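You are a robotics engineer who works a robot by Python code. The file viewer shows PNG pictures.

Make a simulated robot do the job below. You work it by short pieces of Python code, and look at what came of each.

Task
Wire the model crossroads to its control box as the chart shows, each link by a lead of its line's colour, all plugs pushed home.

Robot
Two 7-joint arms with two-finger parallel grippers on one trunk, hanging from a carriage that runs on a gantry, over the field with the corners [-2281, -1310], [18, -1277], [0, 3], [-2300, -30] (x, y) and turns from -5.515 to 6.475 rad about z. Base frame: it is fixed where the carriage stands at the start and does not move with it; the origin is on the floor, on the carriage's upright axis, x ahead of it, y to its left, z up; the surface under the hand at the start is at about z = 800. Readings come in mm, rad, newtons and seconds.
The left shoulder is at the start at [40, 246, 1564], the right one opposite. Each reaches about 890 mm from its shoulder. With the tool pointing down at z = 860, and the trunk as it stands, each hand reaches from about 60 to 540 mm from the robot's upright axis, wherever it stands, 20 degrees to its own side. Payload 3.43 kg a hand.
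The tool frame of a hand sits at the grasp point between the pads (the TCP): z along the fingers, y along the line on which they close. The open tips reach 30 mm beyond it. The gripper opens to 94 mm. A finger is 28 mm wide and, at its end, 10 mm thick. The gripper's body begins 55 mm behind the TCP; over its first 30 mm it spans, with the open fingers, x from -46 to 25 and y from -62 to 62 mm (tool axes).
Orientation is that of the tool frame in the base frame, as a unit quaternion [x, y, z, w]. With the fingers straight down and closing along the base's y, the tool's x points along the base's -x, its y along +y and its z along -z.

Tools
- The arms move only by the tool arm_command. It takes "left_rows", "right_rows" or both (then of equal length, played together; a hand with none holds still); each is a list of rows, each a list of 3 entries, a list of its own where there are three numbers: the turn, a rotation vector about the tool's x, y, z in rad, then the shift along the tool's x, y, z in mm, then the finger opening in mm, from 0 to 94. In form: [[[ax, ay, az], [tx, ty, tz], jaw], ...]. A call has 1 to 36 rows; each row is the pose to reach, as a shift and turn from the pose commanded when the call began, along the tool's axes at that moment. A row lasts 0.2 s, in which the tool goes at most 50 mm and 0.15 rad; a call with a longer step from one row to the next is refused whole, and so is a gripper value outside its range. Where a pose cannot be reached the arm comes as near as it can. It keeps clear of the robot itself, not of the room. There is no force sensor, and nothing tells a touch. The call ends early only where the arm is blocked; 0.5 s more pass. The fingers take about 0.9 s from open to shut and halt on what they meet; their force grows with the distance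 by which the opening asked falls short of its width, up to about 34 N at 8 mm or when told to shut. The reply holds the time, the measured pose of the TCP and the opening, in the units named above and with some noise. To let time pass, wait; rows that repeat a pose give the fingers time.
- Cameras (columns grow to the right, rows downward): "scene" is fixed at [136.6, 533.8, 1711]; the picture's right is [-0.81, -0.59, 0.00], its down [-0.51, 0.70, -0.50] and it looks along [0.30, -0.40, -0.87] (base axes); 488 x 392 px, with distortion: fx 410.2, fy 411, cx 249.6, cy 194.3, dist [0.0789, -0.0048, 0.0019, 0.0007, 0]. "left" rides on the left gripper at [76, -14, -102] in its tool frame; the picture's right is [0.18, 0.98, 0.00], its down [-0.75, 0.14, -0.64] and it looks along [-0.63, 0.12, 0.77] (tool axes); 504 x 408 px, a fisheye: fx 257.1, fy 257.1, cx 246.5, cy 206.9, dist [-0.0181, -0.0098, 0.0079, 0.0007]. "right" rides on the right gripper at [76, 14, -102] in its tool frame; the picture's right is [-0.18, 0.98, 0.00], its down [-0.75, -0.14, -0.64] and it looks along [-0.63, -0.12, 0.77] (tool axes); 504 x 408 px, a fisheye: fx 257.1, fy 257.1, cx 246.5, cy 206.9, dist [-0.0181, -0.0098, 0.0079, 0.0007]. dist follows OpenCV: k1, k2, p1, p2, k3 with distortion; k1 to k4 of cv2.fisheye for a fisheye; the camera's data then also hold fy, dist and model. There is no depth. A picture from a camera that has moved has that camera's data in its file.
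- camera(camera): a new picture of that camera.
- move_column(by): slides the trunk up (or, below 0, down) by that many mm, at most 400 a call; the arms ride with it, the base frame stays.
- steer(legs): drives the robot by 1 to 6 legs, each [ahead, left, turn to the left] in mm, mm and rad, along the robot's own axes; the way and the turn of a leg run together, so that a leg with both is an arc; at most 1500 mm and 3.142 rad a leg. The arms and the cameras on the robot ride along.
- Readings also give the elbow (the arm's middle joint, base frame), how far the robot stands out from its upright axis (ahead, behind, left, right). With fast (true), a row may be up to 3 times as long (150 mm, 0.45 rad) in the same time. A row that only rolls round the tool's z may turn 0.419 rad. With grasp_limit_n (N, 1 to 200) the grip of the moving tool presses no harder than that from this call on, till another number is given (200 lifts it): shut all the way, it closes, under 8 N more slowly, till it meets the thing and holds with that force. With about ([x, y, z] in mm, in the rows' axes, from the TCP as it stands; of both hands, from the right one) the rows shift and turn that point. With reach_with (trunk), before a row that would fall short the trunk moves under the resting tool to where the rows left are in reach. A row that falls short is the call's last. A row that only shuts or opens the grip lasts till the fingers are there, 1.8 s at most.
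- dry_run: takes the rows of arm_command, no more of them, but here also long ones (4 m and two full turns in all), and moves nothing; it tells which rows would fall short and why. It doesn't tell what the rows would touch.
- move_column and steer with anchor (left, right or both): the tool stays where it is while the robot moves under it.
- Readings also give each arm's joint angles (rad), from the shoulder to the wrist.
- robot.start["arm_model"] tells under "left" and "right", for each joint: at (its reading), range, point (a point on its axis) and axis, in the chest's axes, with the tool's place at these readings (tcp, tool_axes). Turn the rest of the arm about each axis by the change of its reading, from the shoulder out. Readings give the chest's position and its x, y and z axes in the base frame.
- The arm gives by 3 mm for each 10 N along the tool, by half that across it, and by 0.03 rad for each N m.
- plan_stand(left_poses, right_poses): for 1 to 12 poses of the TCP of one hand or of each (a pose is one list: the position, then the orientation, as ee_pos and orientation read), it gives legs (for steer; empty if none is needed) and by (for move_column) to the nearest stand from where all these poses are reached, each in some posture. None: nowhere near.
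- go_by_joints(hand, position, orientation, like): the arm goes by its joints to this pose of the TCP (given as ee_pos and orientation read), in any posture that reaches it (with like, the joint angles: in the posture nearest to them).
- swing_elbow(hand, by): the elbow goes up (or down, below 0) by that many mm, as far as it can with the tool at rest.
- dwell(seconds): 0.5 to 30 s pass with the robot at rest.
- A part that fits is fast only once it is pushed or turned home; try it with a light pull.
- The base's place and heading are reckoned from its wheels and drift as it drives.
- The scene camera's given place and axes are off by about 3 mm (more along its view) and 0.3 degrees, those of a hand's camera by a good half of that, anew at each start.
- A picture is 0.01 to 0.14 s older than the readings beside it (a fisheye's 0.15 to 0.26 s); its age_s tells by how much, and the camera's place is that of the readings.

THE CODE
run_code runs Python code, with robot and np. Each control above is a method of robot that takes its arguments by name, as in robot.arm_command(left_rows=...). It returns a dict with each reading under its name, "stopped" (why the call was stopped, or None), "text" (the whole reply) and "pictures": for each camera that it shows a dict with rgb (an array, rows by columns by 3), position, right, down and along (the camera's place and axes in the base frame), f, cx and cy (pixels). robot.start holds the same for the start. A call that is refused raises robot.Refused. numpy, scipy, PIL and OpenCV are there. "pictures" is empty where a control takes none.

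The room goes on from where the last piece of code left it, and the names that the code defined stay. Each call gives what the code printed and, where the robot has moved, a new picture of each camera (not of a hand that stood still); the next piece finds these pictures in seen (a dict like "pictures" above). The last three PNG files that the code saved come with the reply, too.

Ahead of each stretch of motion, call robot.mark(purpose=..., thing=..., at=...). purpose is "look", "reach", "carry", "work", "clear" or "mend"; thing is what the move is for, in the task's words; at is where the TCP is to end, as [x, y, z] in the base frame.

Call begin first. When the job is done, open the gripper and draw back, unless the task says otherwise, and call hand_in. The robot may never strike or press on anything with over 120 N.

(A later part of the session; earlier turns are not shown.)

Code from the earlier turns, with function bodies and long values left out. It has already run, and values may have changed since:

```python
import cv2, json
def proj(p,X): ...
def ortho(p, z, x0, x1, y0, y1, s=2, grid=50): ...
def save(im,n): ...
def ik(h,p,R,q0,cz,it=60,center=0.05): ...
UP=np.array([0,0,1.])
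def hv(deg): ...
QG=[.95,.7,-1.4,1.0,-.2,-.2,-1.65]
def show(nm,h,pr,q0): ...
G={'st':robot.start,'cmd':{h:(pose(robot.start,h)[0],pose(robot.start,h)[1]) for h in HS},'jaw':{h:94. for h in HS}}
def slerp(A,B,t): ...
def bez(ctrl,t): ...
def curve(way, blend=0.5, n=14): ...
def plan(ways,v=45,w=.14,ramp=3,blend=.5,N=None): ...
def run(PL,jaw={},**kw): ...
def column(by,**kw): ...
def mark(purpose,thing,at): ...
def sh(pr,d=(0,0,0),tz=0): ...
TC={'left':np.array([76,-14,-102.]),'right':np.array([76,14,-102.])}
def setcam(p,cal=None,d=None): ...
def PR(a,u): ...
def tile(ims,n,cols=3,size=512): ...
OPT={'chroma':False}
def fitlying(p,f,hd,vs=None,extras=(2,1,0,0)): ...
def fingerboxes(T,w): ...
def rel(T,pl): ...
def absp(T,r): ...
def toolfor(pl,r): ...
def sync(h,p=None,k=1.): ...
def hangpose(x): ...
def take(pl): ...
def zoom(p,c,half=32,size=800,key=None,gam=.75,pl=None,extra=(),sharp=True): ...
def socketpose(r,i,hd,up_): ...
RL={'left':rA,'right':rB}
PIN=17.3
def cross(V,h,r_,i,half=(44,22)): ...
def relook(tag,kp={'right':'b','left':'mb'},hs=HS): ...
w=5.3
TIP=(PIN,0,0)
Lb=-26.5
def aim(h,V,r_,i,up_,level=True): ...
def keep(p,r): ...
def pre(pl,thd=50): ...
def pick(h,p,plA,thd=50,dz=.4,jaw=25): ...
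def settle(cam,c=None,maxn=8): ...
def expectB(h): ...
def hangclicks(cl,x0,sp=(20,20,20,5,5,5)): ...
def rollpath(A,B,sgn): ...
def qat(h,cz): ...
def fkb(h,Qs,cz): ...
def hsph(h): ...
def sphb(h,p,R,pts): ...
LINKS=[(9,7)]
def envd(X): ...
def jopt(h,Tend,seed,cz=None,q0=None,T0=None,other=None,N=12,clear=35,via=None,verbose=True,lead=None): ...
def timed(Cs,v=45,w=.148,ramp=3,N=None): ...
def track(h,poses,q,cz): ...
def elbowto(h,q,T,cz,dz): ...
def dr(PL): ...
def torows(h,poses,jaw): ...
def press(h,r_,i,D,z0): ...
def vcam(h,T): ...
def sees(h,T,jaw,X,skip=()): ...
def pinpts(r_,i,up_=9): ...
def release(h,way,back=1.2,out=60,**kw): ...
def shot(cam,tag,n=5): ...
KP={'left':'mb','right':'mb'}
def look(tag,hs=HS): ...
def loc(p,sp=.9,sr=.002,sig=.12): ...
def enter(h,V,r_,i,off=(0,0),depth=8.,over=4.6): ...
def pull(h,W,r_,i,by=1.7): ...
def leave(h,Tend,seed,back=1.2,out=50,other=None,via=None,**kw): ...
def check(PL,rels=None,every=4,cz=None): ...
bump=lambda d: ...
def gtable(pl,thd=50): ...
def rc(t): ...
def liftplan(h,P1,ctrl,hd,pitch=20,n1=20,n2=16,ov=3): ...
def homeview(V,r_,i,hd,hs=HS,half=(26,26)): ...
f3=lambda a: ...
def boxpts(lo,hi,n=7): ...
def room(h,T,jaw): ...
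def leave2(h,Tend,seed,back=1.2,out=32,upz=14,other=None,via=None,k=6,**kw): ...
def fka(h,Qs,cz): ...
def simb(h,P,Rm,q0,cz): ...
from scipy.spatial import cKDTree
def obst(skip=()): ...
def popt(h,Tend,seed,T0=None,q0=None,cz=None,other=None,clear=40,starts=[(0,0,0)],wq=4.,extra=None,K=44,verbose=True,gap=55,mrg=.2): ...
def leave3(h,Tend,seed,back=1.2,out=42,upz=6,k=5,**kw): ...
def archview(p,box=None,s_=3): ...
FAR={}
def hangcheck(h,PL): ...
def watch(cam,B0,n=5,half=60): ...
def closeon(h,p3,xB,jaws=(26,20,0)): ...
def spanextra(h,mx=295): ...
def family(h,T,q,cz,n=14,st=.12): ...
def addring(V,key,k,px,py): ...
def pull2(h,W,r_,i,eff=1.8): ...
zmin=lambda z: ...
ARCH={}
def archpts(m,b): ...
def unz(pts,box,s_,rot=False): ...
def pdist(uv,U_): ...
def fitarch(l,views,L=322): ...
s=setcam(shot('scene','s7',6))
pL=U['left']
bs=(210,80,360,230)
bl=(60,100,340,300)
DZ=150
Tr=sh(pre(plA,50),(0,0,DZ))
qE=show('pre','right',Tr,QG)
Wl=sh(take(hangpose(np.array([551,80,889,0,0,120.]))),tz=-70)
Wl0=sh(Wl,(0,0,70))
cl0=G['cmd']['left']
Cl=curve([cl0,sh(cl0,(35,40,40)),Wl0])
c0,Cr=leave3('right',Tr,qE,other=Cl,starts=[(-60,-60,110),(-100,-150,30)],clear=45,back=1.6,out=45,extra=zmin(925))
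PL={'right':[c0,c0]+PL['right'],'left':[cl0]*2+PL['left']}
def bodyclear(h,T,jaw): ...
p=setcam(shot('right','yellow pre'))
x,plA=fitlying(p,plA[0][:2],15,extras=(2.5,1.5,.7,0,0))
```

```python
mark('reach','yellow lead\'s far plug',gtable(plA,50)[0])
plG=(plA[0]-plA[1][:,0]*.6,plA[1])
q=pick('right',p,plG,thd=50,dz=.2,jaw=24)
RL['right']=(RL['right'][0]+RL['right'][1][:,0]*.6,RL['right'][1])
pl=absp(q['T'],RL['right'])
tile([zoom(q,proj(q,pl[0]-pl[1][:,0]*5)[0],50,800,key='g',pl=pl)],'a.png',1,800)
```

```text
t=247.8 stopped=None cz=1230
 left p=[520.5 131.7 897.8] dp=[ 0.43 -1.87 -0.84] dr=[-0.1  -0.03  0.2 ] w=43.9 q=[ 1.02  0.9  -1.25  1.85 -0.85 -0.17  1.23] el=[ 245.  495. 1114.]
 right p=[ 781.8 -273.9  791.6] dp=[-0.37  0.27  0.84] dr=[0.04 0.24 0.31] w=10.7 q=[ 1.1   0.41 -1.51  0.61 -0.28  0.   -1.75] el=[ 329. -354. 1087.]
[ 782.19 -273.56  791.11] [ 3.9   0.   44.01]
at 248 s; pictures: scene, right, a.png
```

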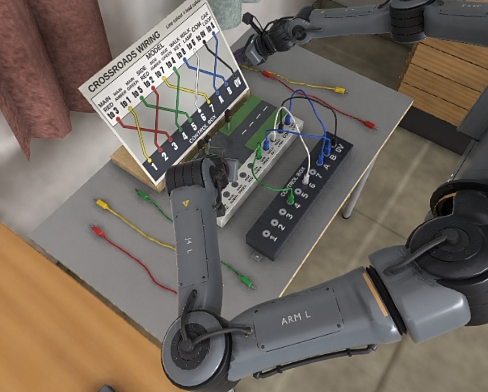

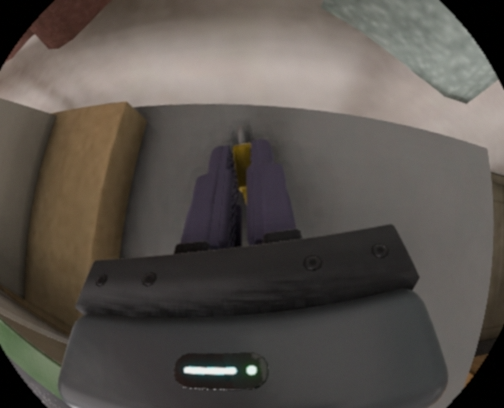

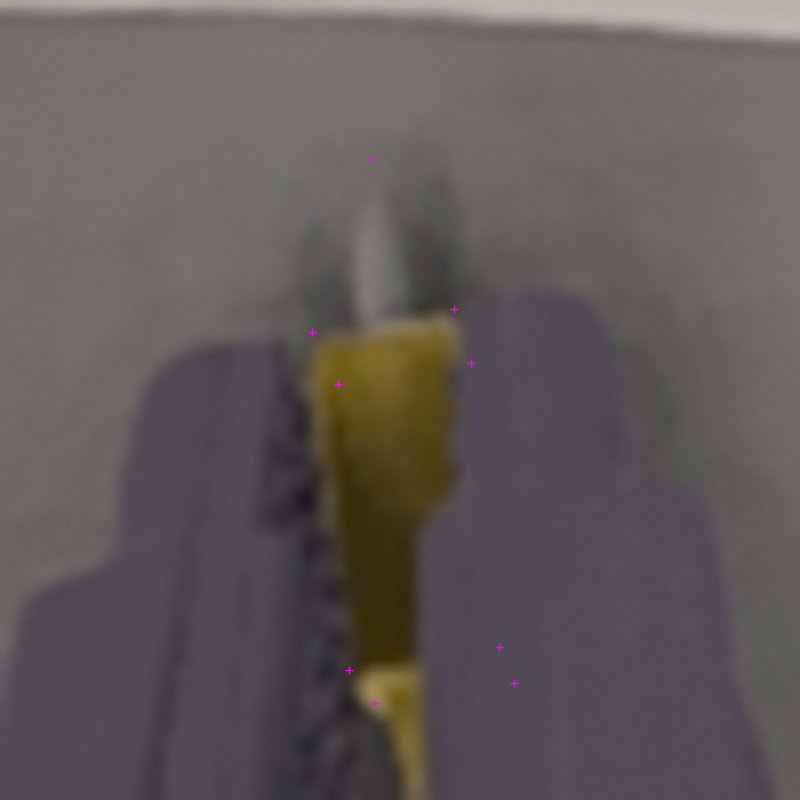

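```python
way=[toolfor((np.array(P_,float),PR(hv(hd_),UP)),RL['right']) for P_,hd_ in [((817,-272,772),12),((808,-335,774),-6),((800,-352,790),-8)]]
PL=plan({'right':way},v=25,w=.1,ramp=2); check(PL,every=2); t_=dr(PL); assert 'every row' in t_
mark('carry','yellow lead',[588,100,1253])
run(PL)
s=setcam(shot('scene','s8',4)); save(ortho(s,765,280,880,-520,-120,s=1.5),'a.png')
```

```text
0  | [ 782. -276.  793.] [ 1.1  0.4 -1.5  0.6 -0.3 -0.  -1.7]
2  | [ 778. -296.  798.] [ 1.1  0.5 -1.5  0.7 -0.3 -0.2 -1.7]
4  | [ 773. -320.  800.] [ 1.1  0.5 -1.4  0.8 -0.3 -0.3 -1.6]
6  | [ 765. -344.  812.] [ 1.1  0.6 -1.4  0.9 -0.3 -0.4 -1.5]
7  | [ 764. -347.  815.] [ 1.1  0.6 -1.4  0.9 -0.3 -0.4 -1.5]
right err 0 margin 0.61 clear [ 0  4  5  6  7 10 19 23]
rows 8 gap 367
t=249.9 stopped=None cz=1230
 left p=[520.5 132.  897.8] dp=[ 0.43 -1.57 -0.84] dr=[-0.1  -0.03  0.2 ] w=43.9 q=[ 1.02  0.9  -1.25  1.85 -0.85 -0.17  1.23] el=[ 245.  495. 1114.]
 right p=[ 763.4 -347.6  815.6] dp=[-0.21 -0.51  0.17] dr=[-0.16 -0.35  0.06] w=10.7 q=[ 1.06  0.59 -1.41  0.91 -0.3  -0.44 -1.52] el=[ 305. -412. 1091.]
at 250 s; pictures: scene, right, a.png
```

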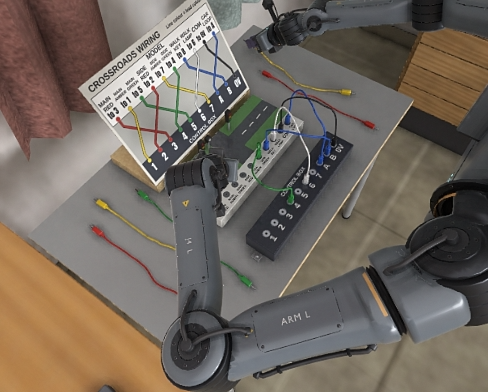

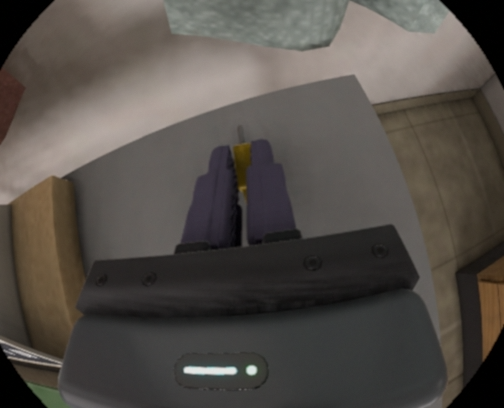

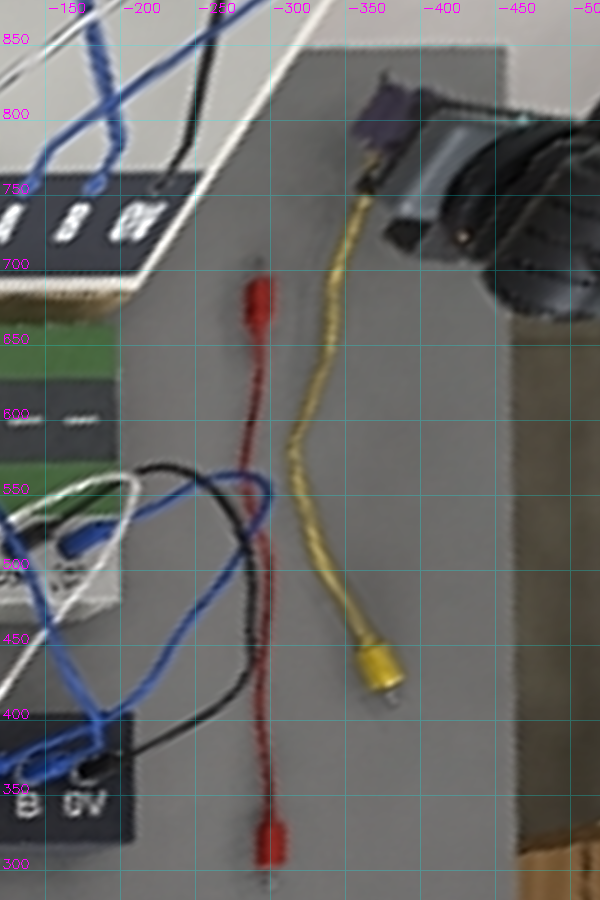

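```python
column(150); cz=G['st']['chest position'][2]
PL=liftplan('right',(640,-360,1148),[(655,-350,1240),(665,-100,1240),(625,120,1240)],30,n1=14,n2=25,ov=4)
Wl=sh(take(hangpose(np.array([551,78,888,0,0,120.]))),tz=-65)
n=len(PL['right']); PL['left']=[bez([G['cmd']['left'],Wl],rc(k/(n-8))) for k in range(1,n+1)]
hangcheck('right',PL); check(PL,every=8); t_=dr(PL); assert 'every row' in t_
r=run(PL)
B0,hd0=expectB('right'); print(B0,hd0)
tile(watch('left',B0,4),'b.png',4,400)
V=relook('hang',KP,('left',)); p=V['left']
tile([zoom(p,proj(p,B0+[0,0,6])[0],45,800,key='h',extra=[B0])],'a.png',1,800)
```

```text
t=252.3 stopped=None cz=1380
 left p=[ 521.1  132.5 1047.9] dp=[ 1.03 -1.07 -0.74] dr=[-0.1  -0.03  0.2 ] w=43.9 q=[ 1.02  0.9  -1.24  1.85 -0.85 -0.17  1.23] el=[ 245.  492. 1264.]
 right p=[ 763.  -347.1  964.2] dp=[-0.61 -0.01 -1.23] dr=[-0.21 -0.35  0.16] w=10.7 q=[ 1.06  0.59 -1.41  0.91 -0.3  -0.44 -1.53] el=[ 305. -410. 1238.]
max step 45.603485946282895
[([556, -367, 766], 226, 5), ([556, -367, 785], 226, 24), ([558, -365, 802], 226, 42), ([561, -357, 828], 219, 67), ([566, -331, 852], 196, 92), ([570, -280, 868], 150, 107), ([572, -203, 872], 91, 77), ([570, -115, 872], 69, 73), ([565, -34, 872], 55, 73), ([559, 26, 872], 59, 73), ([554, 61, 872], 65, 73), ([552, 75, 872], 62, 73), ([551, 78, 872], 62, 73)]
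0  | [ 764. -347.  966.] [ 1.1  0.6 -1.4  0.9 -0.3 -0.4 -1.5] | [ 520.  134. 1049.] [ 1.   0.9 -1.2  1.9 -0.9 -0.2  1.2]
8  | [ 618. -361. 1111.] [ 1.   1.2 -1.4  1.9  0.1 -0.6 -1.7] | [ 520.  133. 1034.] [ 1.   0.9 -1.3  1.8 -0.8 -0.2  1.2]
16  | [ 602. -352. 1207.] [ 1.1  1.4 -1.3  2.  -0.2 -0.5 -1.6] | [521. 130. 993.] [ 0.9  0.9 -1.3  1.8 -0.7 -0.2  1.1]
24  | [ 609.  -99. 1251.] [ 1.3  0.9 -1.3  2.  -0.5 -0.8 -1.4] | [522. 129. 974.] [ 0.9  0.8 -1.3  1.7 -0.7 -0.2  1.1]
32  | [ 588.   96. 1251.] [ 1.3  0.4 -1.4  1.8 -0.5 -0.9 -1.4] | [522. 129. 974.] [ 0.9  0.8 -1.3  1.7 -0.7 -0.2  1.1]
34  | [ 588.   98. 1251.] [ 1.3  0.4 -1.4  1.8 -0.5 -0.9 -1.4] | [522. 129. 974.] [ 0.9  0.8 -1.3  1.7 -0.7 -0.2  1.1]
right err 0 margin 0.44 clear [101 102 107 118 140 156 176 198 220 236 246 251 253 256 259 261 263 263 261 255 249 244 244 245 246 249 251 254 256 259 260 262 262 262 262]
left err 0 margin 0.62 clear [114 114 114 113 112 111 109 106 103 100  97  94  90  87  84  81  79  77  76  75  74  73  73  72  72  72  72  72  72  72  72  72  72  72  72]
rows 35 gap 116
t=259.6 stopped=None cz=1380
 left p=[521.9 127.4 973.1] dp=[ 0.22 -1.38 -0.71] dr=[-0.1  -0.03  0.2 ] w=43.9 q=[ 0.91  0.84 -1.29  1.72 -0.71 -0.19  1.08] el=[ 239.  478. 1232.]
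 right p=[ 584.9   98.8 1250.8] dp=[-2.78  0.58 -0.54] dr=[-0.2   0.01 -0.1 ] w=10.7 q=[ 1.3   0.36 -1.36  1.83 -0.49 -0.95 -1.44] el=[ 358. -339. 1299.]
[551.39  77.5  889.  ] 29.99999999999998
  loc left [521.52 128.48 972.57] d [-0.34  0.23 -0.23] [ 0.01  0.02 -0.  ] rms 0.01 m3 m4
at 264 s; pictures: scene, right, left, b.png, a.png
```

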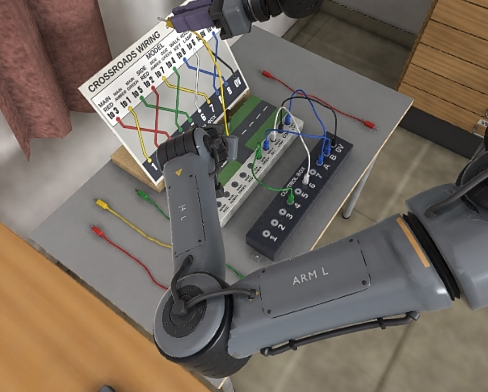

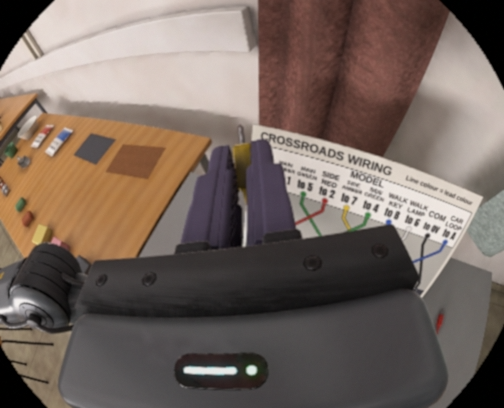

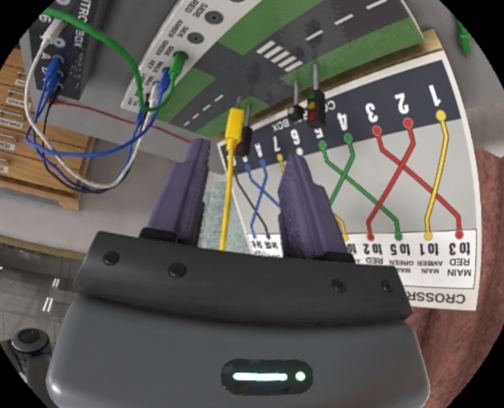

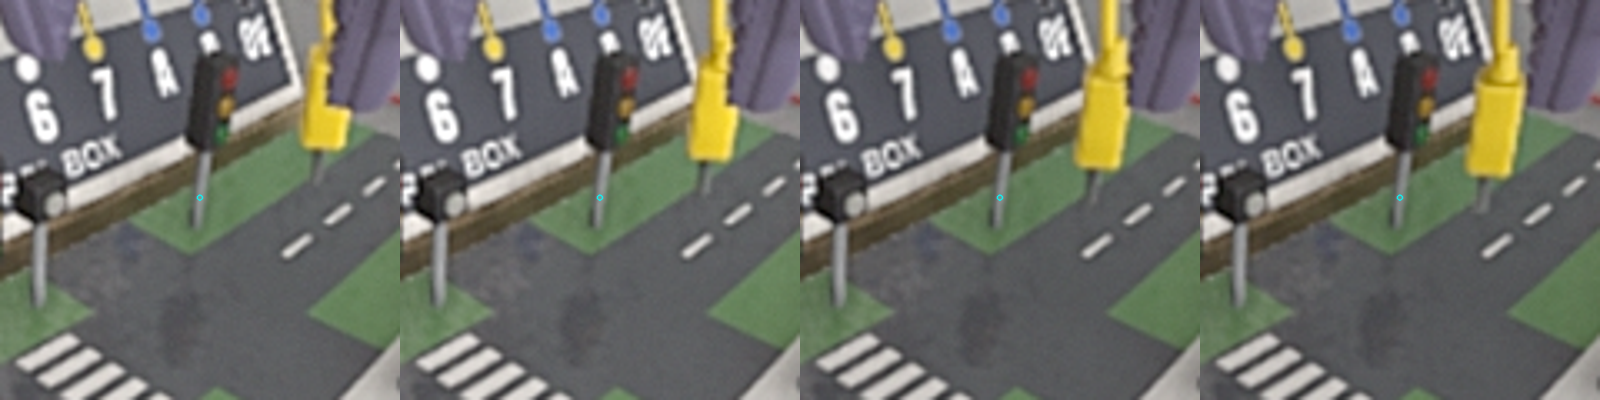

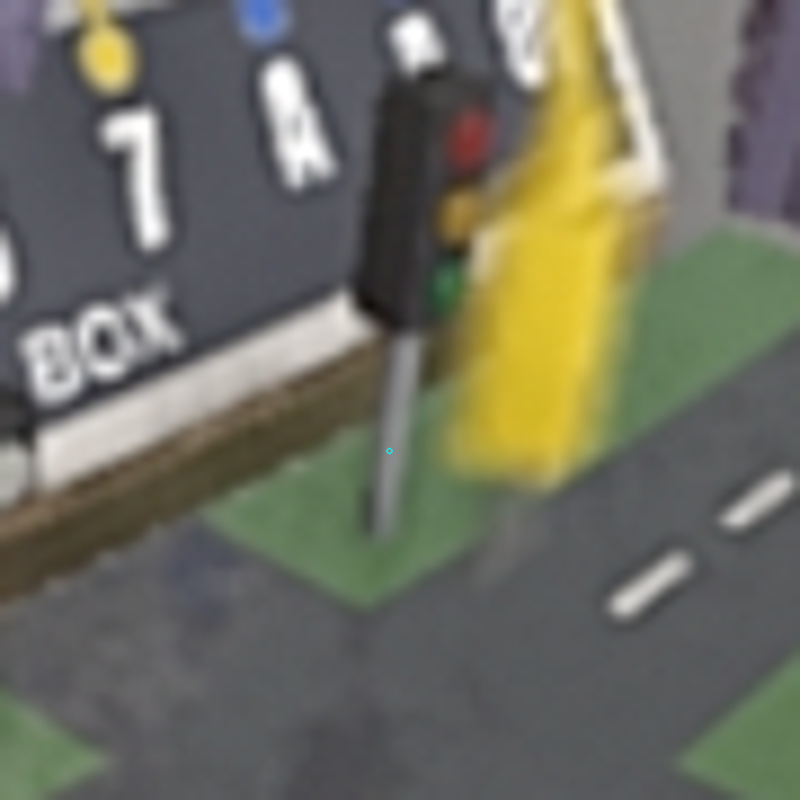

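```python
def blob(im,c,col,half=70):
    x0,y0=max(0,int(c[0])-half),max(0,int(c[1])-half); a=im[y0:int(c[1])+40,x0:int(c[0])+half].astype(float); r,g,b=a[...,0],a[...,1],a[...,2]
    m={'yellow':(r>1.9*b)&(g>1.6*b)&(r>110),'red':(r>2*g)&(r>1.9*b)&(r>80),'green':(g>1.7*r)&(g>1.35*b)&(g>70)}[col].astype(np.uint8)
    m=cv2.morphologyEx(m,cv2.MORPH_OPEN,np.ones((8,8),np.uint8)); n,lb,st,ce=cv2.connectedComponentsWithStats(m)
    return ce[1+st[1:,4].argmax()]+[x0,y0] if n>1 else np.full(2,np.nan)
def swing(cam,B0,col,n=14):
    p=setcam(shot(cam,'watch',1)); c=proj(p,B0)[0]; U_=np.array([blob(robot.camera(camera=cam)['pictures'][cam]['rgb'],c,col) for k in range(n)]); print(U_.round(1).tolist()); return U_
r=robot.dwell(seconds=5.); G['st']=r
U_=swing('left',B0,'yellow')
```

```text
[[237.0, 127.8], [236.8, 128.2], [236.8, 128.2], [237.0, 127.8], [237.0, 127.9], [236.9, 128.1], [236.8, 128.2], [236.8, 128.2], [236.8, 128.2], [236.8, 128.2], [237.0, 127.8], [237.0, 127.9], [236.9, 128.1], [237.0, 127.9]]
at 269 s; pictures: scene
```

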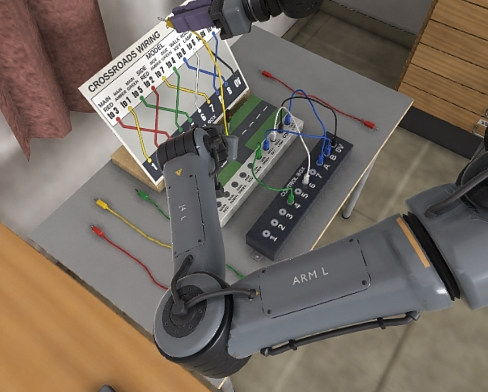

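```python
r=robot.dwell(seconds=.55); G['st']=r
V=relook('hang',KP,('left',)); p=V['left']; c=blob(p['rgb'],proj(p,B0)[0],'yellow'); print(c)
tile([zoom(p,c,45,800,key='h',extra=[B0])],'a.png',1,800)
```

```text
loc left [521.53 128.52 972.59] d [-0.36  0.22 -0.21] [ 0.01  0.02 -0.01] rms 0.01 m3 m4 
[236.82 128.2 ]
at 270 s; pictures: scene, a.png
```

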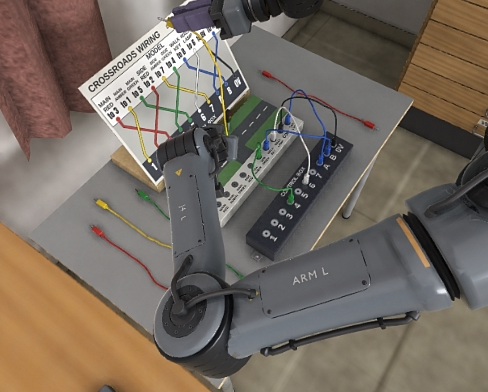

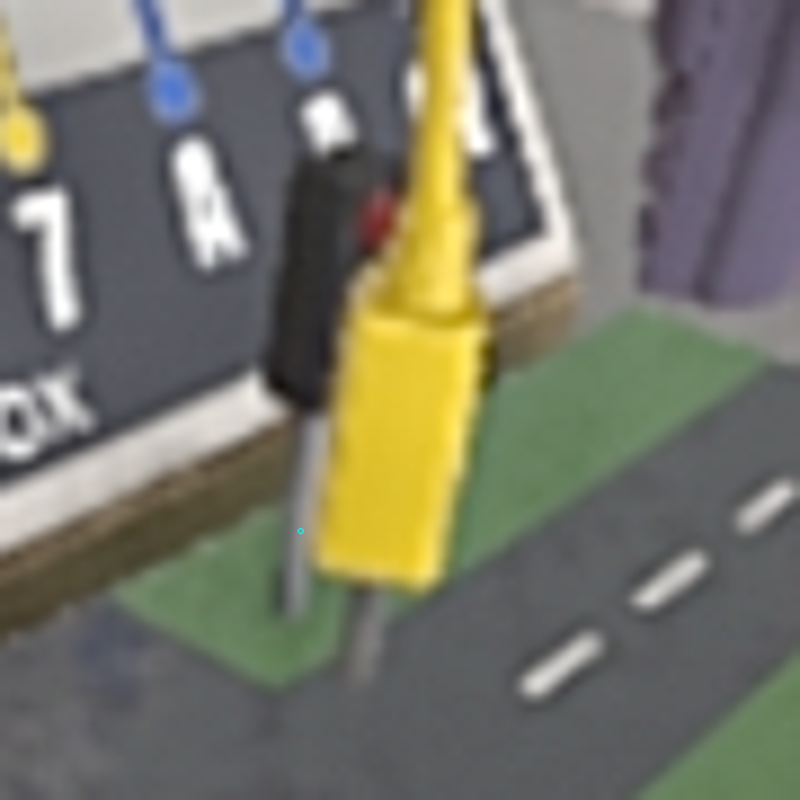

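```python
x0=np.r_[B0,0,0,120]
c1_=[('h',358,692,TIP),('h',314,574,(0,-w,w)),('h',436,591,(0,w,w)),('h',350,316,(Lb,-w,w)),('h',480,334,(Lb,w,w)),('h',491,298,(Lb,w,-w))]
xB=hangclicks(c1_,x0,sp=(10,10,4,3,3,5))
xB[3:5]*=.5
sync('left',p,.8)
T=take(hangpose(xB)); print(T[0],bodyclear('left',T,36))
PL=plan({'left':[T]},v=22,w=.08,ramp=2.5); check(PL)
mark('reach','yellow lead\'s hanging plug',T[0])
run(PL,{'left':[44,44,40,40,36,36]})
V=relook('hang3',KP,('left',)); p3=V['left']
tile([zoom(p3,proj(p3,xB[:3]+UP*6)[0],55,800,key='h3',pl=hangpose(xB))],'a.png',1,800)
```

```text
clicks [544.15  74.44 888.97  -1.23  -1.12 119.19] sd [1.76 2.87 2.15 1.61 1.   1.96] 
  res [-0.  -0.4 -0.3  0.4  0.3 -0.1 -0.5 -0.   0.2 -0.4  0.1  1.6]
[535.58  89.54 924.74] {'fingers': 41, 'body': 42, 'rear': 59, 'cam': 60}
0  | [522. 127. 971.] [ 0.9  0.8 -1.3  1.7 -0.7 -0.2  1.1]
4  | [535.  91. 927.] [ 0.9  0.7 -1.3  1.6 -0.6 -0.2  1. ]
5  | [536.  90. 925.] [ 0.9  0.7 -1.3  1.5 -0.6 -0.2  1. ]
left err 0 margin 0.76 clear [71 67 61 55 51 49]
rows 6 gap 117
t=271.5 stopped=None cz=1380
 left p=[537.2  86.2 925.6] dp=[ 1.62 -3.34  0.86] dr=[-0.09  0.23 -0.11] w=35.6 q=[ 0.89  0.69 -1.36  1.54 -0.62 -0.17  0.99] el=[ 260.  439. 1207.]
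 right p=[ 585.2   98.5 1250.9] dp=[-2.48  0.28 -0.44] dr=[-0.19 -0.06  0.33] w=10.7 q=[ 1.31  0.37 -1.37  1.84 -0.48 -0.94 -1.45] el=[ 356. -339. 1300.]
  loc left [535.75  87.78 925.19] d [-0.69  0.7   0.19] [ 0.04 -0.02 -0.12] rms 0.05 m4 b6
at 272 s; pictures: scene, left, a.png
```

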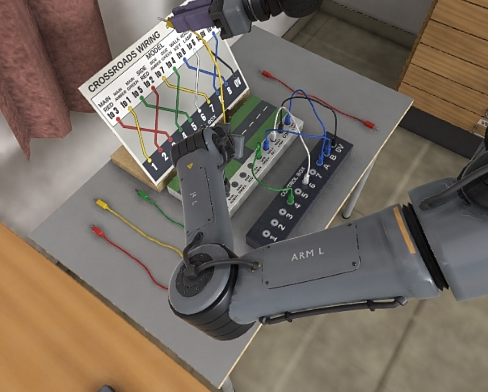

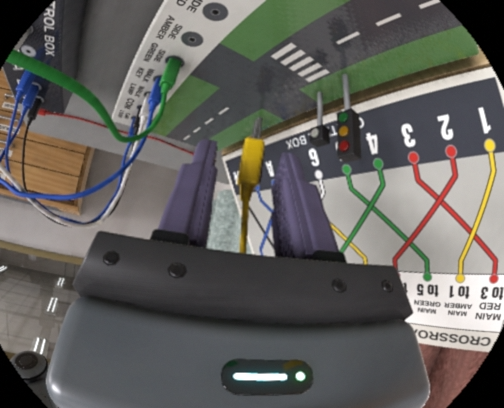

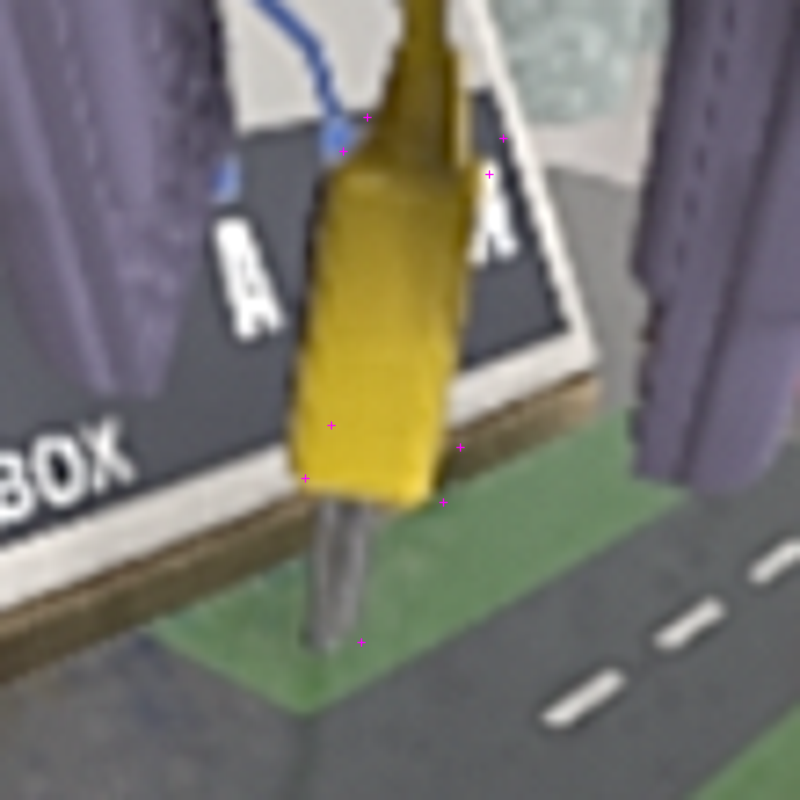

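```python
c3_=[('h3',340,650,TIP),('h3',289,487,(0,-w,w)),('h3',428,509,(0,w,w)),('h3',329,172,(Lb,-w,w)),('h3',473,190,(Lb,w,w))]
xa=hangclicks(c3_,xB,sp=(4,4,3,3,3,5)); xb=hangclicks(c1_+c3_,xB)
for x_ in (xa,xb): print(rel(p3['T'],hangpose(x_))[0])
p4,im=closeon('left',p3,(xa+xb)/2)
pr_=setcam(shot('right','hold')); pl=absp(pr_['T'],RL['right'])
tile([im,zoom(pr_,proj(pr_,pl[0])[0],50,800,key='g',pl=pl)],'a.png',2,700)
```

```text
clicks [544.88  76.03 888.35  -0.92  -1.3  123.21] sd [0.93 1.28 0.76 1.11 0.83 2.58] 
  res [-0.1  0.1 -0.3 -0.3  0.4 -0.  -0.1  0.3  0.1 -0.1]
 clicks [545.79  73.23 887.15   0.54  -0.21 118.23] sd [0.78 1.04 0.65 1.   0.76 2.84] 
  res [ 1.  -1.1  0.7  0.2  1.5 -0.4  0.4 -0.1  1.4 -0.6  1.1  0.9 -1.5  0.  -1.4  0.4 -0.2  0.1 -1.3  0.4 -0.3 -0.3]
[12.82  2.31 37.54]
[11.41  1.75 40.32]
trim [ 1.24  1.94 -1.61]
t=272.8 stopped=None cz=1380
 left p=[537.   88.6 923.2] dp=[ 0.18 -2.89  0.06] dr=[-0.01  0.23  0.07] w=10.9 q=[ 0.88  0.69 -1.36  1.53 -0.61 -0.17  0.99] el=[ 260.  439. 1207.]
 right p=[ 585.1   98.4 1250.8] dp=[-2.58  0.18 -0.54] dr=[-0.19 -0.06  0.33] w=10.7 q=[ 1.31  0.37 -1.37  1.84 -0.48 -0.94 -1.45] el=[ 356. -339. 1300.]
  loc left [536.6   90.19 923.37] d [0.31 0.45 0.77] [ 0.05 -0.06 -0.17] rms 0.09 m3 m4 b6
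at 273 s; pictures: scene, left, a.png
```

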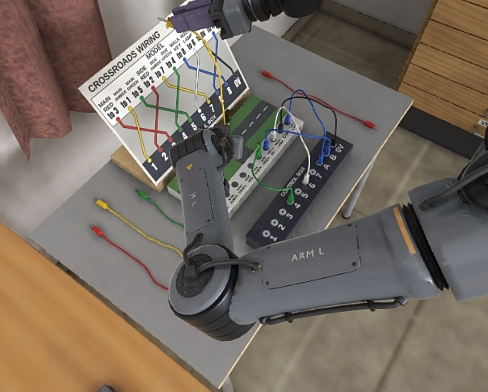

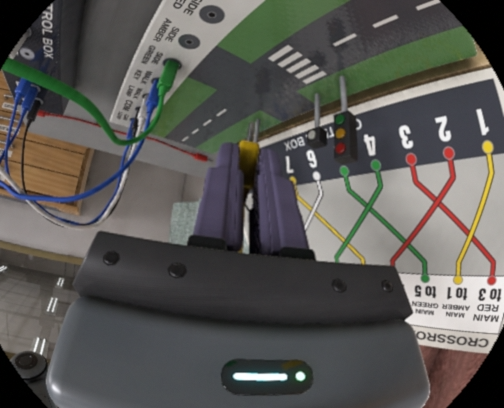

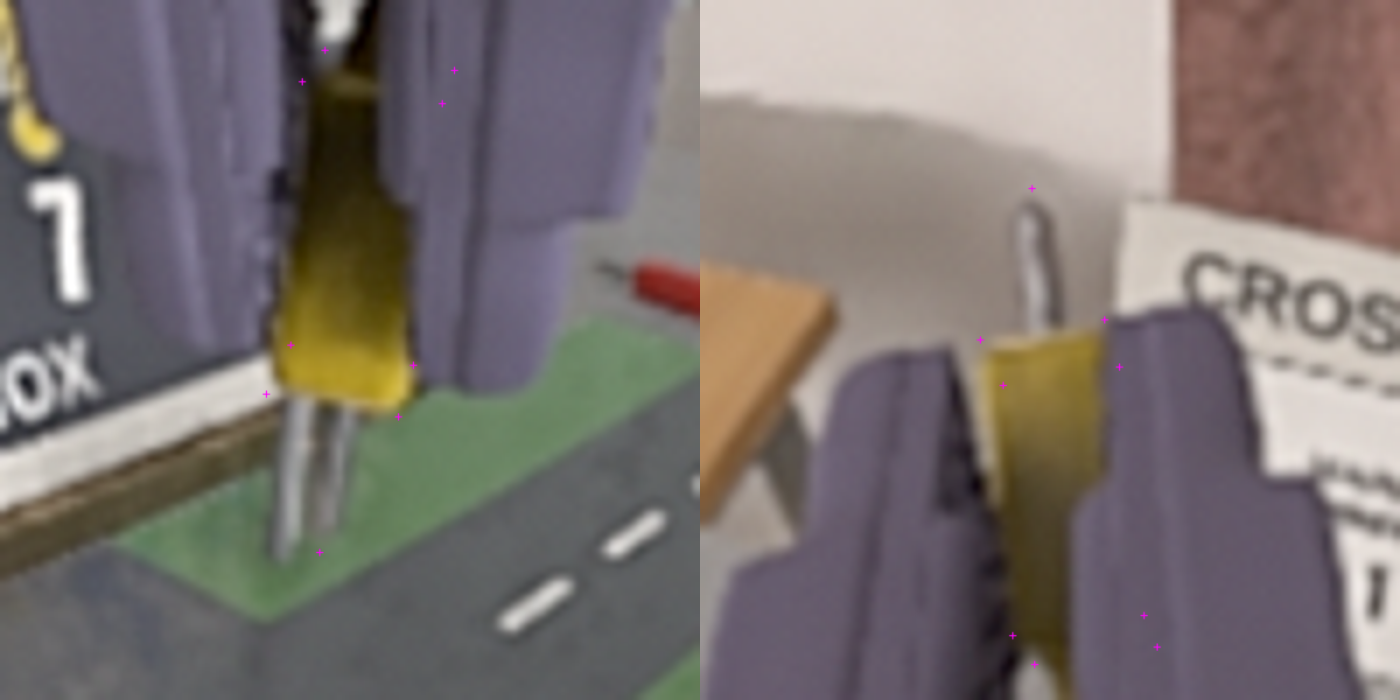

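```python
s=setcam(shot('scene','s9',6)); bl=(0,0,260,260)
save(archview(s,bs,7),'a.png'); save(archview(p,bl,4)[::-1,::-1].copy(),'b.png')
for hd_ in (45,55,65,75,85,93):
    Ts=[toolfor(socketpose('m',4,hd_,u_),RL['left']) for u_ in (0,26)]
    q_,e_,m_,el=ik('left',*Ts[0],[.95,.5,-1.45,1.2,-.9,.2,.4],cz,center=.02)
    print(hd_,bodyclear('left',Ts[0],22),bodyclear('left',Ts[1],11),q_.round(2),round(e_,1),round(m_,2),sees('left',Ts[1],11,pinpts('b',6)))
```

```text
45 {'fingers': 14, 'body': 14, 'rear': 42, 'cam': 121} {'fingers': 16, 'body': 30, 'rear': 60, 'cam': 115} [ 1.13 -0.08 -2.55  0.38 -0.34  1.22  0.45] 0.0 0.02 in view True hidden [0 0 0 0] nearest lead 29 uv [188. 178.]
55 {'fingers': 17, 'body': 4, 'rear': 34, 'cam': 110} {'fingers': 18, 'body': 21, 'rear': 51, 'cam': 102} [ 1.14  0.01 -2.22  0.48 -0.71  0.99  0.22] 0.0 0.34 in view True hidden [0 0 0 0] nearest lead 27 uv [165. 172.]
65 {'fingers': 20, 'body': 1, 'rear': 24, 'cam': 98} {'fingers': 20, 'body': 12, 'rear': 41, 'cam': 88} [ 1.08  0.14 -1.81  0.59 -0.94  0.66  0.09] 0.0 0.52 in view True hidden [0 0 0 0] nearest lead 25 uv [143. 166.]
75 {'fingers': 22, 'body': 0, 'rear': 14, 'cam': 85} {'fingers': 18, 'body': 3, 'rear': 30, 'cam': 74} [ 0.99  0.29 -1.56  0.82 -0.93  0.4   0.2 ] 0.0 0.54 in view True hidden [0 0 0 0] nearest lead 23 uv [121. 158.]
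85 {'fingers': 22, 'body': 1, 'rear': 3, 'cam': 72} {'fingers': 14, 'body': 0, 'rear': 18, 'cam': 58} [ 0.9   0.4  -1.44  1.01 -0.85  0.23  0.35] 0.0 0.62 in view True hidden [0 0 0 0] nearest lead 21 uv [ 99. 148.]
93 {'fingers': 17, 'body': 0, 'rear': 2, 'cam': 61} {'fingers': 10, 'body': 1, 'rear': 8, 'cam': 46} [ 0.83  0.46 -1.37  1.13 -0.78  0.11  0.46] 0.0 0.69 in view True hidden [0 0 0 0] nearest lead 19 uv [ 82. 140.]
at 273 s; pictures: a.png, b.png
```

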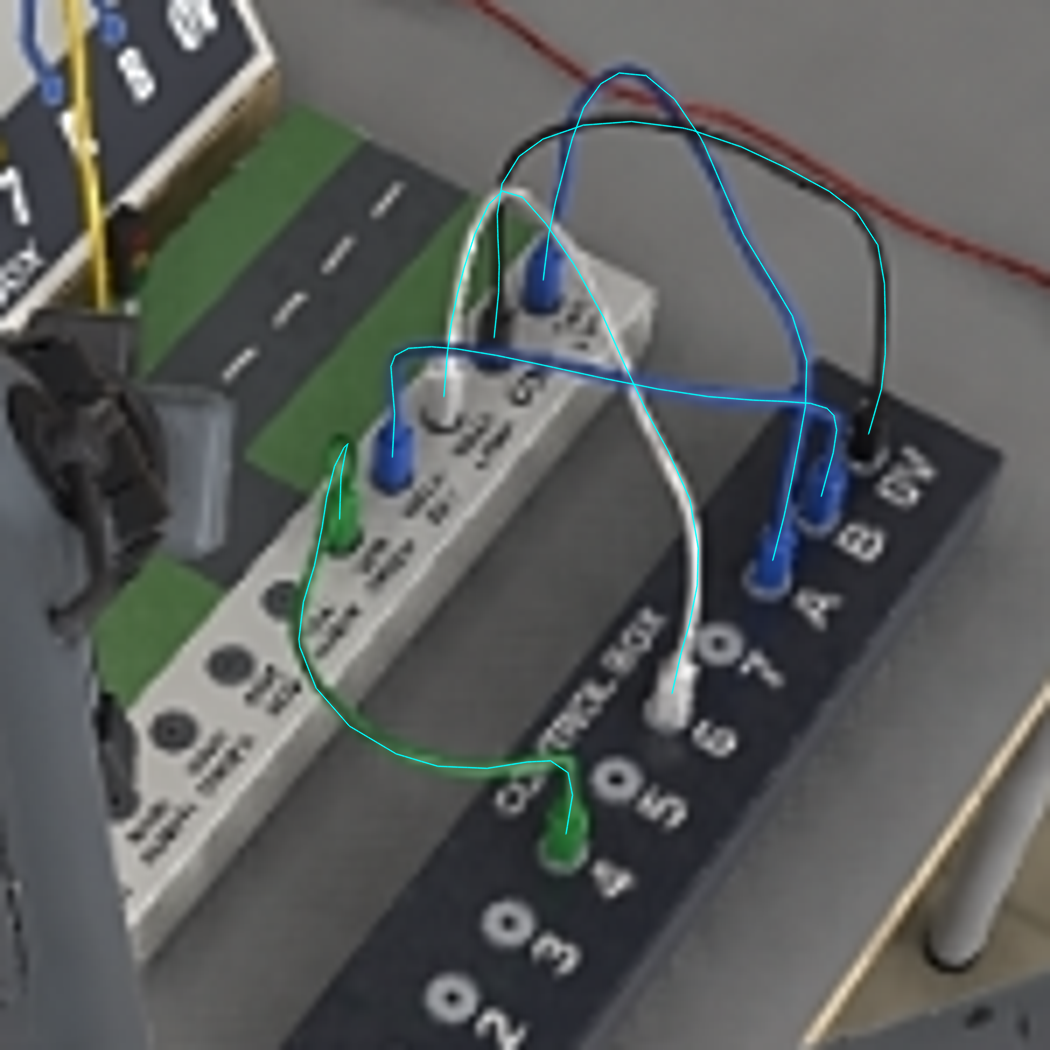

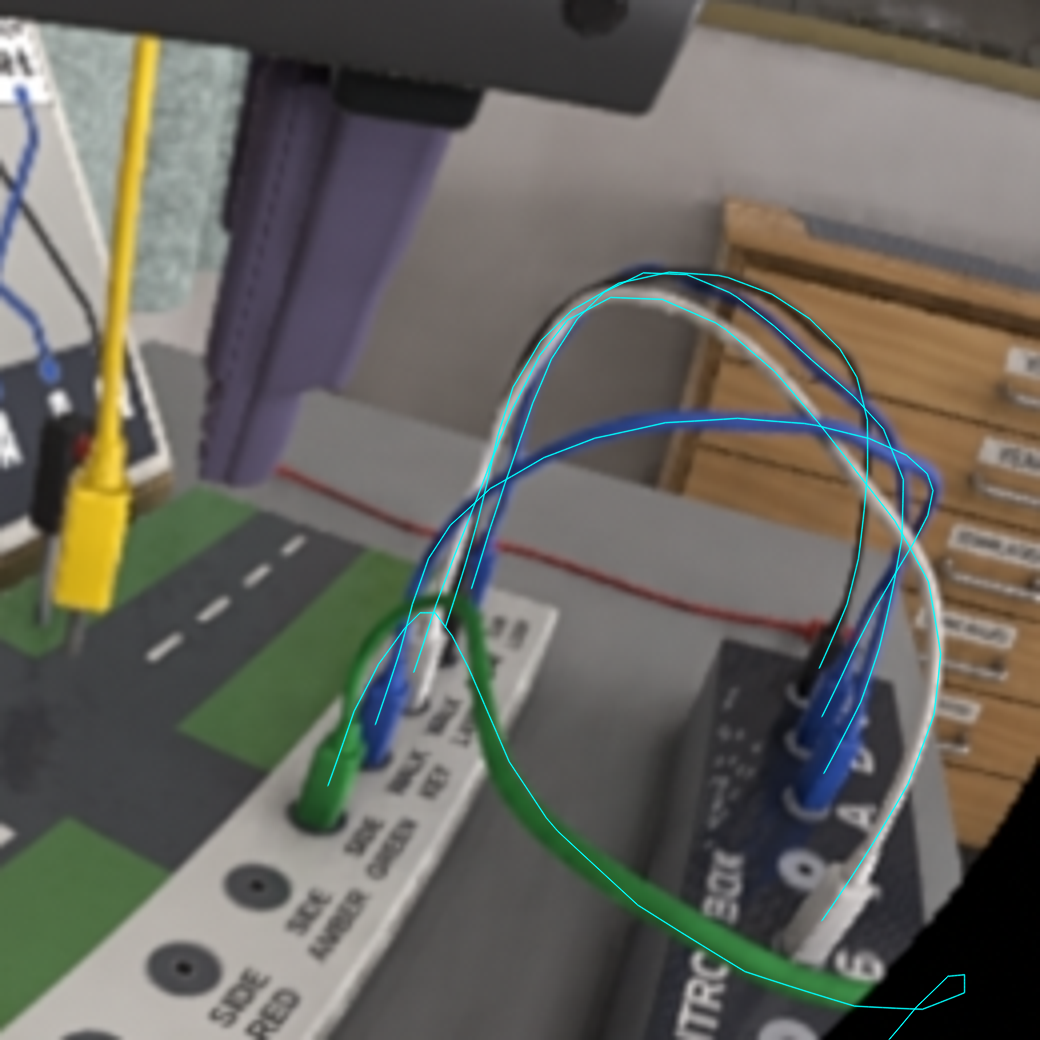

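```python
def lightclear(h,T,jaw=22):
    P=np.concatenate([boxpts([-46,-62,-85],[25,62,-55],17),boxpts([-46,-55,-150],[35,55,-85],13),boxpts(TC[h]-22,TC[h]+22,5)]); X=T[0]+P@T[1].T; out=[]
    for c in [(612,92),(622,60),(620,-25)]:
        d=np.maximum(np.array([c[0]-9,c[1]-9,790])-X,X-np.array([c[0]+9,c[1]+9,884])); out.append(int(np.linalg.norm(np.maximum(d,0),axis=1).min()))
    return out
for hd_ in (68,75,80): print(hd_,lightclear('left',toolfor(socketpose('m',4,hd_,0),RL['left'])))
for hdd in (170,175,180,185,190): 
    T=toolfor(socketpose('b',6,hdd,PIN+9),RL['right']); print(hdd,'right sees left pin',sees('right',T,11,pinpts('m',4)),bodyclear('right',toolfor(socketpose('b',6,hdd,0),RL['right']),21))
hl=toolfor(socketpose('m',4,76,PIN+9),RL['left']); hr=toolfor(socketpose('b',6,178,PIN+9),RL['right'])
family('right',hr,[.4,.4,-1.7,1.9,1.,-1.1,.6],cz,n=7)
```

```text
68 [11, 31, 70]
75 [21, 38, 75]
80 [28, 43, 79]
170 right sees left pin in view True hidden [0 0 0 0] nearest lead 21 uv [339. 150.] {'fingers': 10, 'body': 32, 'rear': 61, 'cam': 114}
175 right sees left pin in view True hidden [0 0 0 0] nearest lead 15 uv [329. 154.] {'fingers': 12, 'body': 33, 'rear': 59, 'cam': 117}
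180 right sees left pin in view True hidden [0 0 0 0] nearest lead 9 uv [318. 157.] {'fingers': 14, 'body': 30, 'rear': 56, 'cam': 120}
185 right sees left pin in view True hidden [0 0 0 0] nearest lead 3 uv [307. 160.] {'fingers': 13, 'body': 27, 'rear': 54, 'cam': 123}
190 right sees left pin in view True hidden [0 0 0 0] nearest lead 4 uv [296. 162.] {'fingers': 11, 'body': 23, 'rear': 51, 'cam': 120}
[-0.46 -0.11 -0.72  1.86  0.92 -0.6  -0.36] margin 0.30 [ -87. -190. 1069.]
[-0.37 -0.   -0.84  1.85  1.02 -0.67 -0.26] margin 0.40 [ -62. -223. 1056.]
[-0.26  0.09 -0.96  1.84  1.12 -0.74 -0.18] margin 0.35 [ -32. -252. 1047.]
[-0.16  0.17 -1.1   1.82  1.21 -0.82 -0.09] margin 0.26 [   2. -276. 1043.]
[-0.04  0.23 -1.24  1.81  1.29 -0.91 -0.01] margin 0.18 [  37. -294. 1043.]
[ 0.08  0.27 -1.38  1.8   1.36 -0.99  0.07] margin 0.10 [  72. -308. 1047.]
[ 0.2   0.3  -1.53  1.79  1.43 -1.08  0.16] margin 0.03 [ 108. -317. 1054.]
[ 0.33  0.31 -1.69  1.77  1.47 -1.17  0.24] margin 0.00 [ 144. -320. 1064.]
at 273 s; pictures: none, as the robot has not moved
```

```python
hl=toolfor(socketpose('m',4,77,PIN+9),RL['left']); hr=toolfor(socketpose('b',6,180,PIN+9),RL['right']); cl_=G['cmd']['left']
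ml=(np.array([524,66,893.]),slerp(cl_[1],hl[1],.9))
Cl=curve([cl_,ml,hl])
Cr=popt('right',hr,[-.16,.17,-1.1,1.82,1.21,-.82,-.09],other=Cl,starts=[(-140,-60,60),(-100,-100,100)],clear=40,extra=spanextra('right'),wq=3,mrg=.22,gap=65)
PL=timed({'right':Cr,'left':Cl}); check(PL,RL,every=3); print(dr(PL))
print([min(lightclear('left',T_)) for T_ in PL['left']]); print([min(bodyclear('left',T_,11).values()) for T_ in PL['left']]); print([min(bodyclear('right',T_,11).values()) for T_ in PL['right']])
```

```text
start (-140, -60, 60) cost 10.7 rows 27 short 1 other 79 margin 0.23 mid [ 378.   12. 1055.] q [-0.11  0.22 -1.15  1.84  1.2  -0.87 -0.04]
start (-100, -100, 100) cost 11.4 rows 28 short 1 other 109 margin 0.22 mid [ 392.   34. 1136.] q [-0.13  0.21 -1.13  1.84  1.18 -0.85 -0.06]
0  | [ 586.   98. 1250.] [ 1.3  0.4 -1.4  1.8 -0.5 -0.9 -1.4] | [537.  91. 923.] [ 0.9  0.7 -1.4  1.5 -0.6 -0.2  1. ] span 308
3  | [ 556.   85. 1215.] [ 1.1  0.4 -1.3  1.9 -0.4 -0.9 -1.3] | [535.  89. 920.] [ 0.9  0.7 -1.4  1.5 -0.6 -0.1  0.9] span 274
6  | [ 516.   66. 1176.] [ 1.   0.5 -1.3  2.1 -0.2 -0.9 -1.1] | [534.  85. 916.] [ 0.9  0.7 -1.4  1.5 -0.7 -0.   0.9] span 243
9  | [ 473.   45. 1137.] [ 0.8  0.6 -1.3  2.2  0.1 -0.9 -1. ] | [532.  82. 912.] [ 0.9  0.6 -1.4  1.4 -0.7  0.   0.8] span 221
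12  | [ 428.   28. 1097.] [ 0.6  0.7 -1.4  2.2  0.4 -0.8 -1. ] | [531.  79. 908.] [ 1.   0.6 -1.4  1.4 -0.7  0.1  0.7] span 211
15  | [ 382.   14. 1058.] [ 0.4  0.6 -1.4  2.2  0.7 -0.7 -0.9] | [529.  76. 904.] [ 1.   0.6 -1.5  1.3 -0.8  0.2  0.7] span 212
18  | [ 334.   -4. 1021.] [ 0.1  0.6 -1.4  2.2  0.9 -0.6 -0.9] | [527.  72. 900.] [ 1.   0.5 -1.5  1.2 -0.8  0.2  0.6] span 224
21  | [293. -27. 981.] [-0.   0.6 -1.4  2.2  1.1 -0.6 -0.7] | [524.  68. 894.] [ 1.   0.5 -1.5  1.2 -0.8  0.3  0.5] span 240
24  | [280. -43. 938.] [-0.1  0.5 -1.4  2.1  1.2 -0.6 -0.5] | [519.  64. 886.] [ 1.1  0.4 -1.6  1.1 -0.8  0.3  0.5] span 235
27  | [306. -42. 894.] [-0.1  0.3 -1.2  2.   1.2 -0.8 -0.2] | [510.  58. 871.] [ 1.1  0.4 -1.6  1.  -0.8  0.4  0.4] span 195
30  | [328. -35. 872.] [-0.1  0.2 -1.2  1.8  1.2 -0.9 -0. ] | [504.  55. 861.] [ 1.1  0.4 -1.6  1.  -0.8  0.4  0.4] span 165
right err 0 margin 0.23 clear [262 261 260 247 228 210 193 176 161 148 137 129 120 114 109  97  81  67  56  48  43  41  43  45  48  43  36  27  18  10   8]
left err 0 margin 0.62 clear [49 48 47 46 45 44 43 43 42 41 40 39 37 36 34 33 32 30 29 28 26 25 24 23 22 20 14  8  2 -2 -3]
rows 31 gap 79
every row is in reach
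[100, 98, 96, 93, 91, 88, 85, 83, 80, 77, 75, 72, 69, 66, 63, 60, 57, 54, 51, 48, 45, 42, 39, 36, 32, 29, 26, 24, 25, 26, 26]
[40, 40, 38, 37, 36, 36, 35, 34, 33, 33, 32, 32, 31, 31, 31, 31, 31, 30, 30, 29, 28, 27, 25, 23, 21, 19, 17, 11, 5, 1, 1]
[296, 281, 259, 238, 217, 198, 182, 168, 157, 149, 140, 128, 118, 109, 101, 99, 88, 80, 75, 71, 65, 60, 58, 57, 51, 43, 38, 28, 21, 18, 16]
at 273 s; pictures: scene
```

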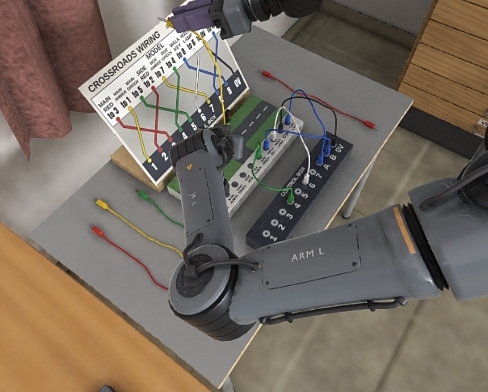

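```python
mark('carry','yellow lead to SIDE AMBER and socket 7',hr[0])
run(PL)
V=relook('hover',KP)
tile(cross(V,'left','m',4)+cross(V,'right','b',6,half=(44,28)),'a.png',2,800)
```

```text
t=279.4 stopped=None cz=1381
 left p=[504.6  53.9 860.5] dp=[ 0.54 -0.87 -0.74] dr=[-0.1   0.17  0.15] w=10.8 q=[ 1.04  0.38 -1.62  1.01 -0.85  0.38  0.36] el=[ 320.  344. 1213.]
 right p=[326.7 -37.7 869.1] dp=[-1.48 -2.36 -3.01] dr=[ 0.16 -0.03  0.09] w=10.8 q=[-0.1   0.24 -1.16  1.83  1.18 -0.87 -0.01] el=[  18. -299. 1046.]
  loc left [504.23  54.73 861.08] d [0.11 0.52 0.91] [-0.    0.06 -0.02] rms 0.02 m3 m4 b4 
  loc right [326.4  -37.32 868.57] d [-0.58 -0.14 -0.57] [-0.4   0.05  0.26] rms 0.19 m2 b2 b4 b6 
left tip-hole [-0.03 -0.08  8.37] axis [-0. -0. -1.]
right tip-hole [-1.78 -1.98  4.96] axis [-0. -0. -1.]
at 279 s; pictures: scene, right, left, a.png
```

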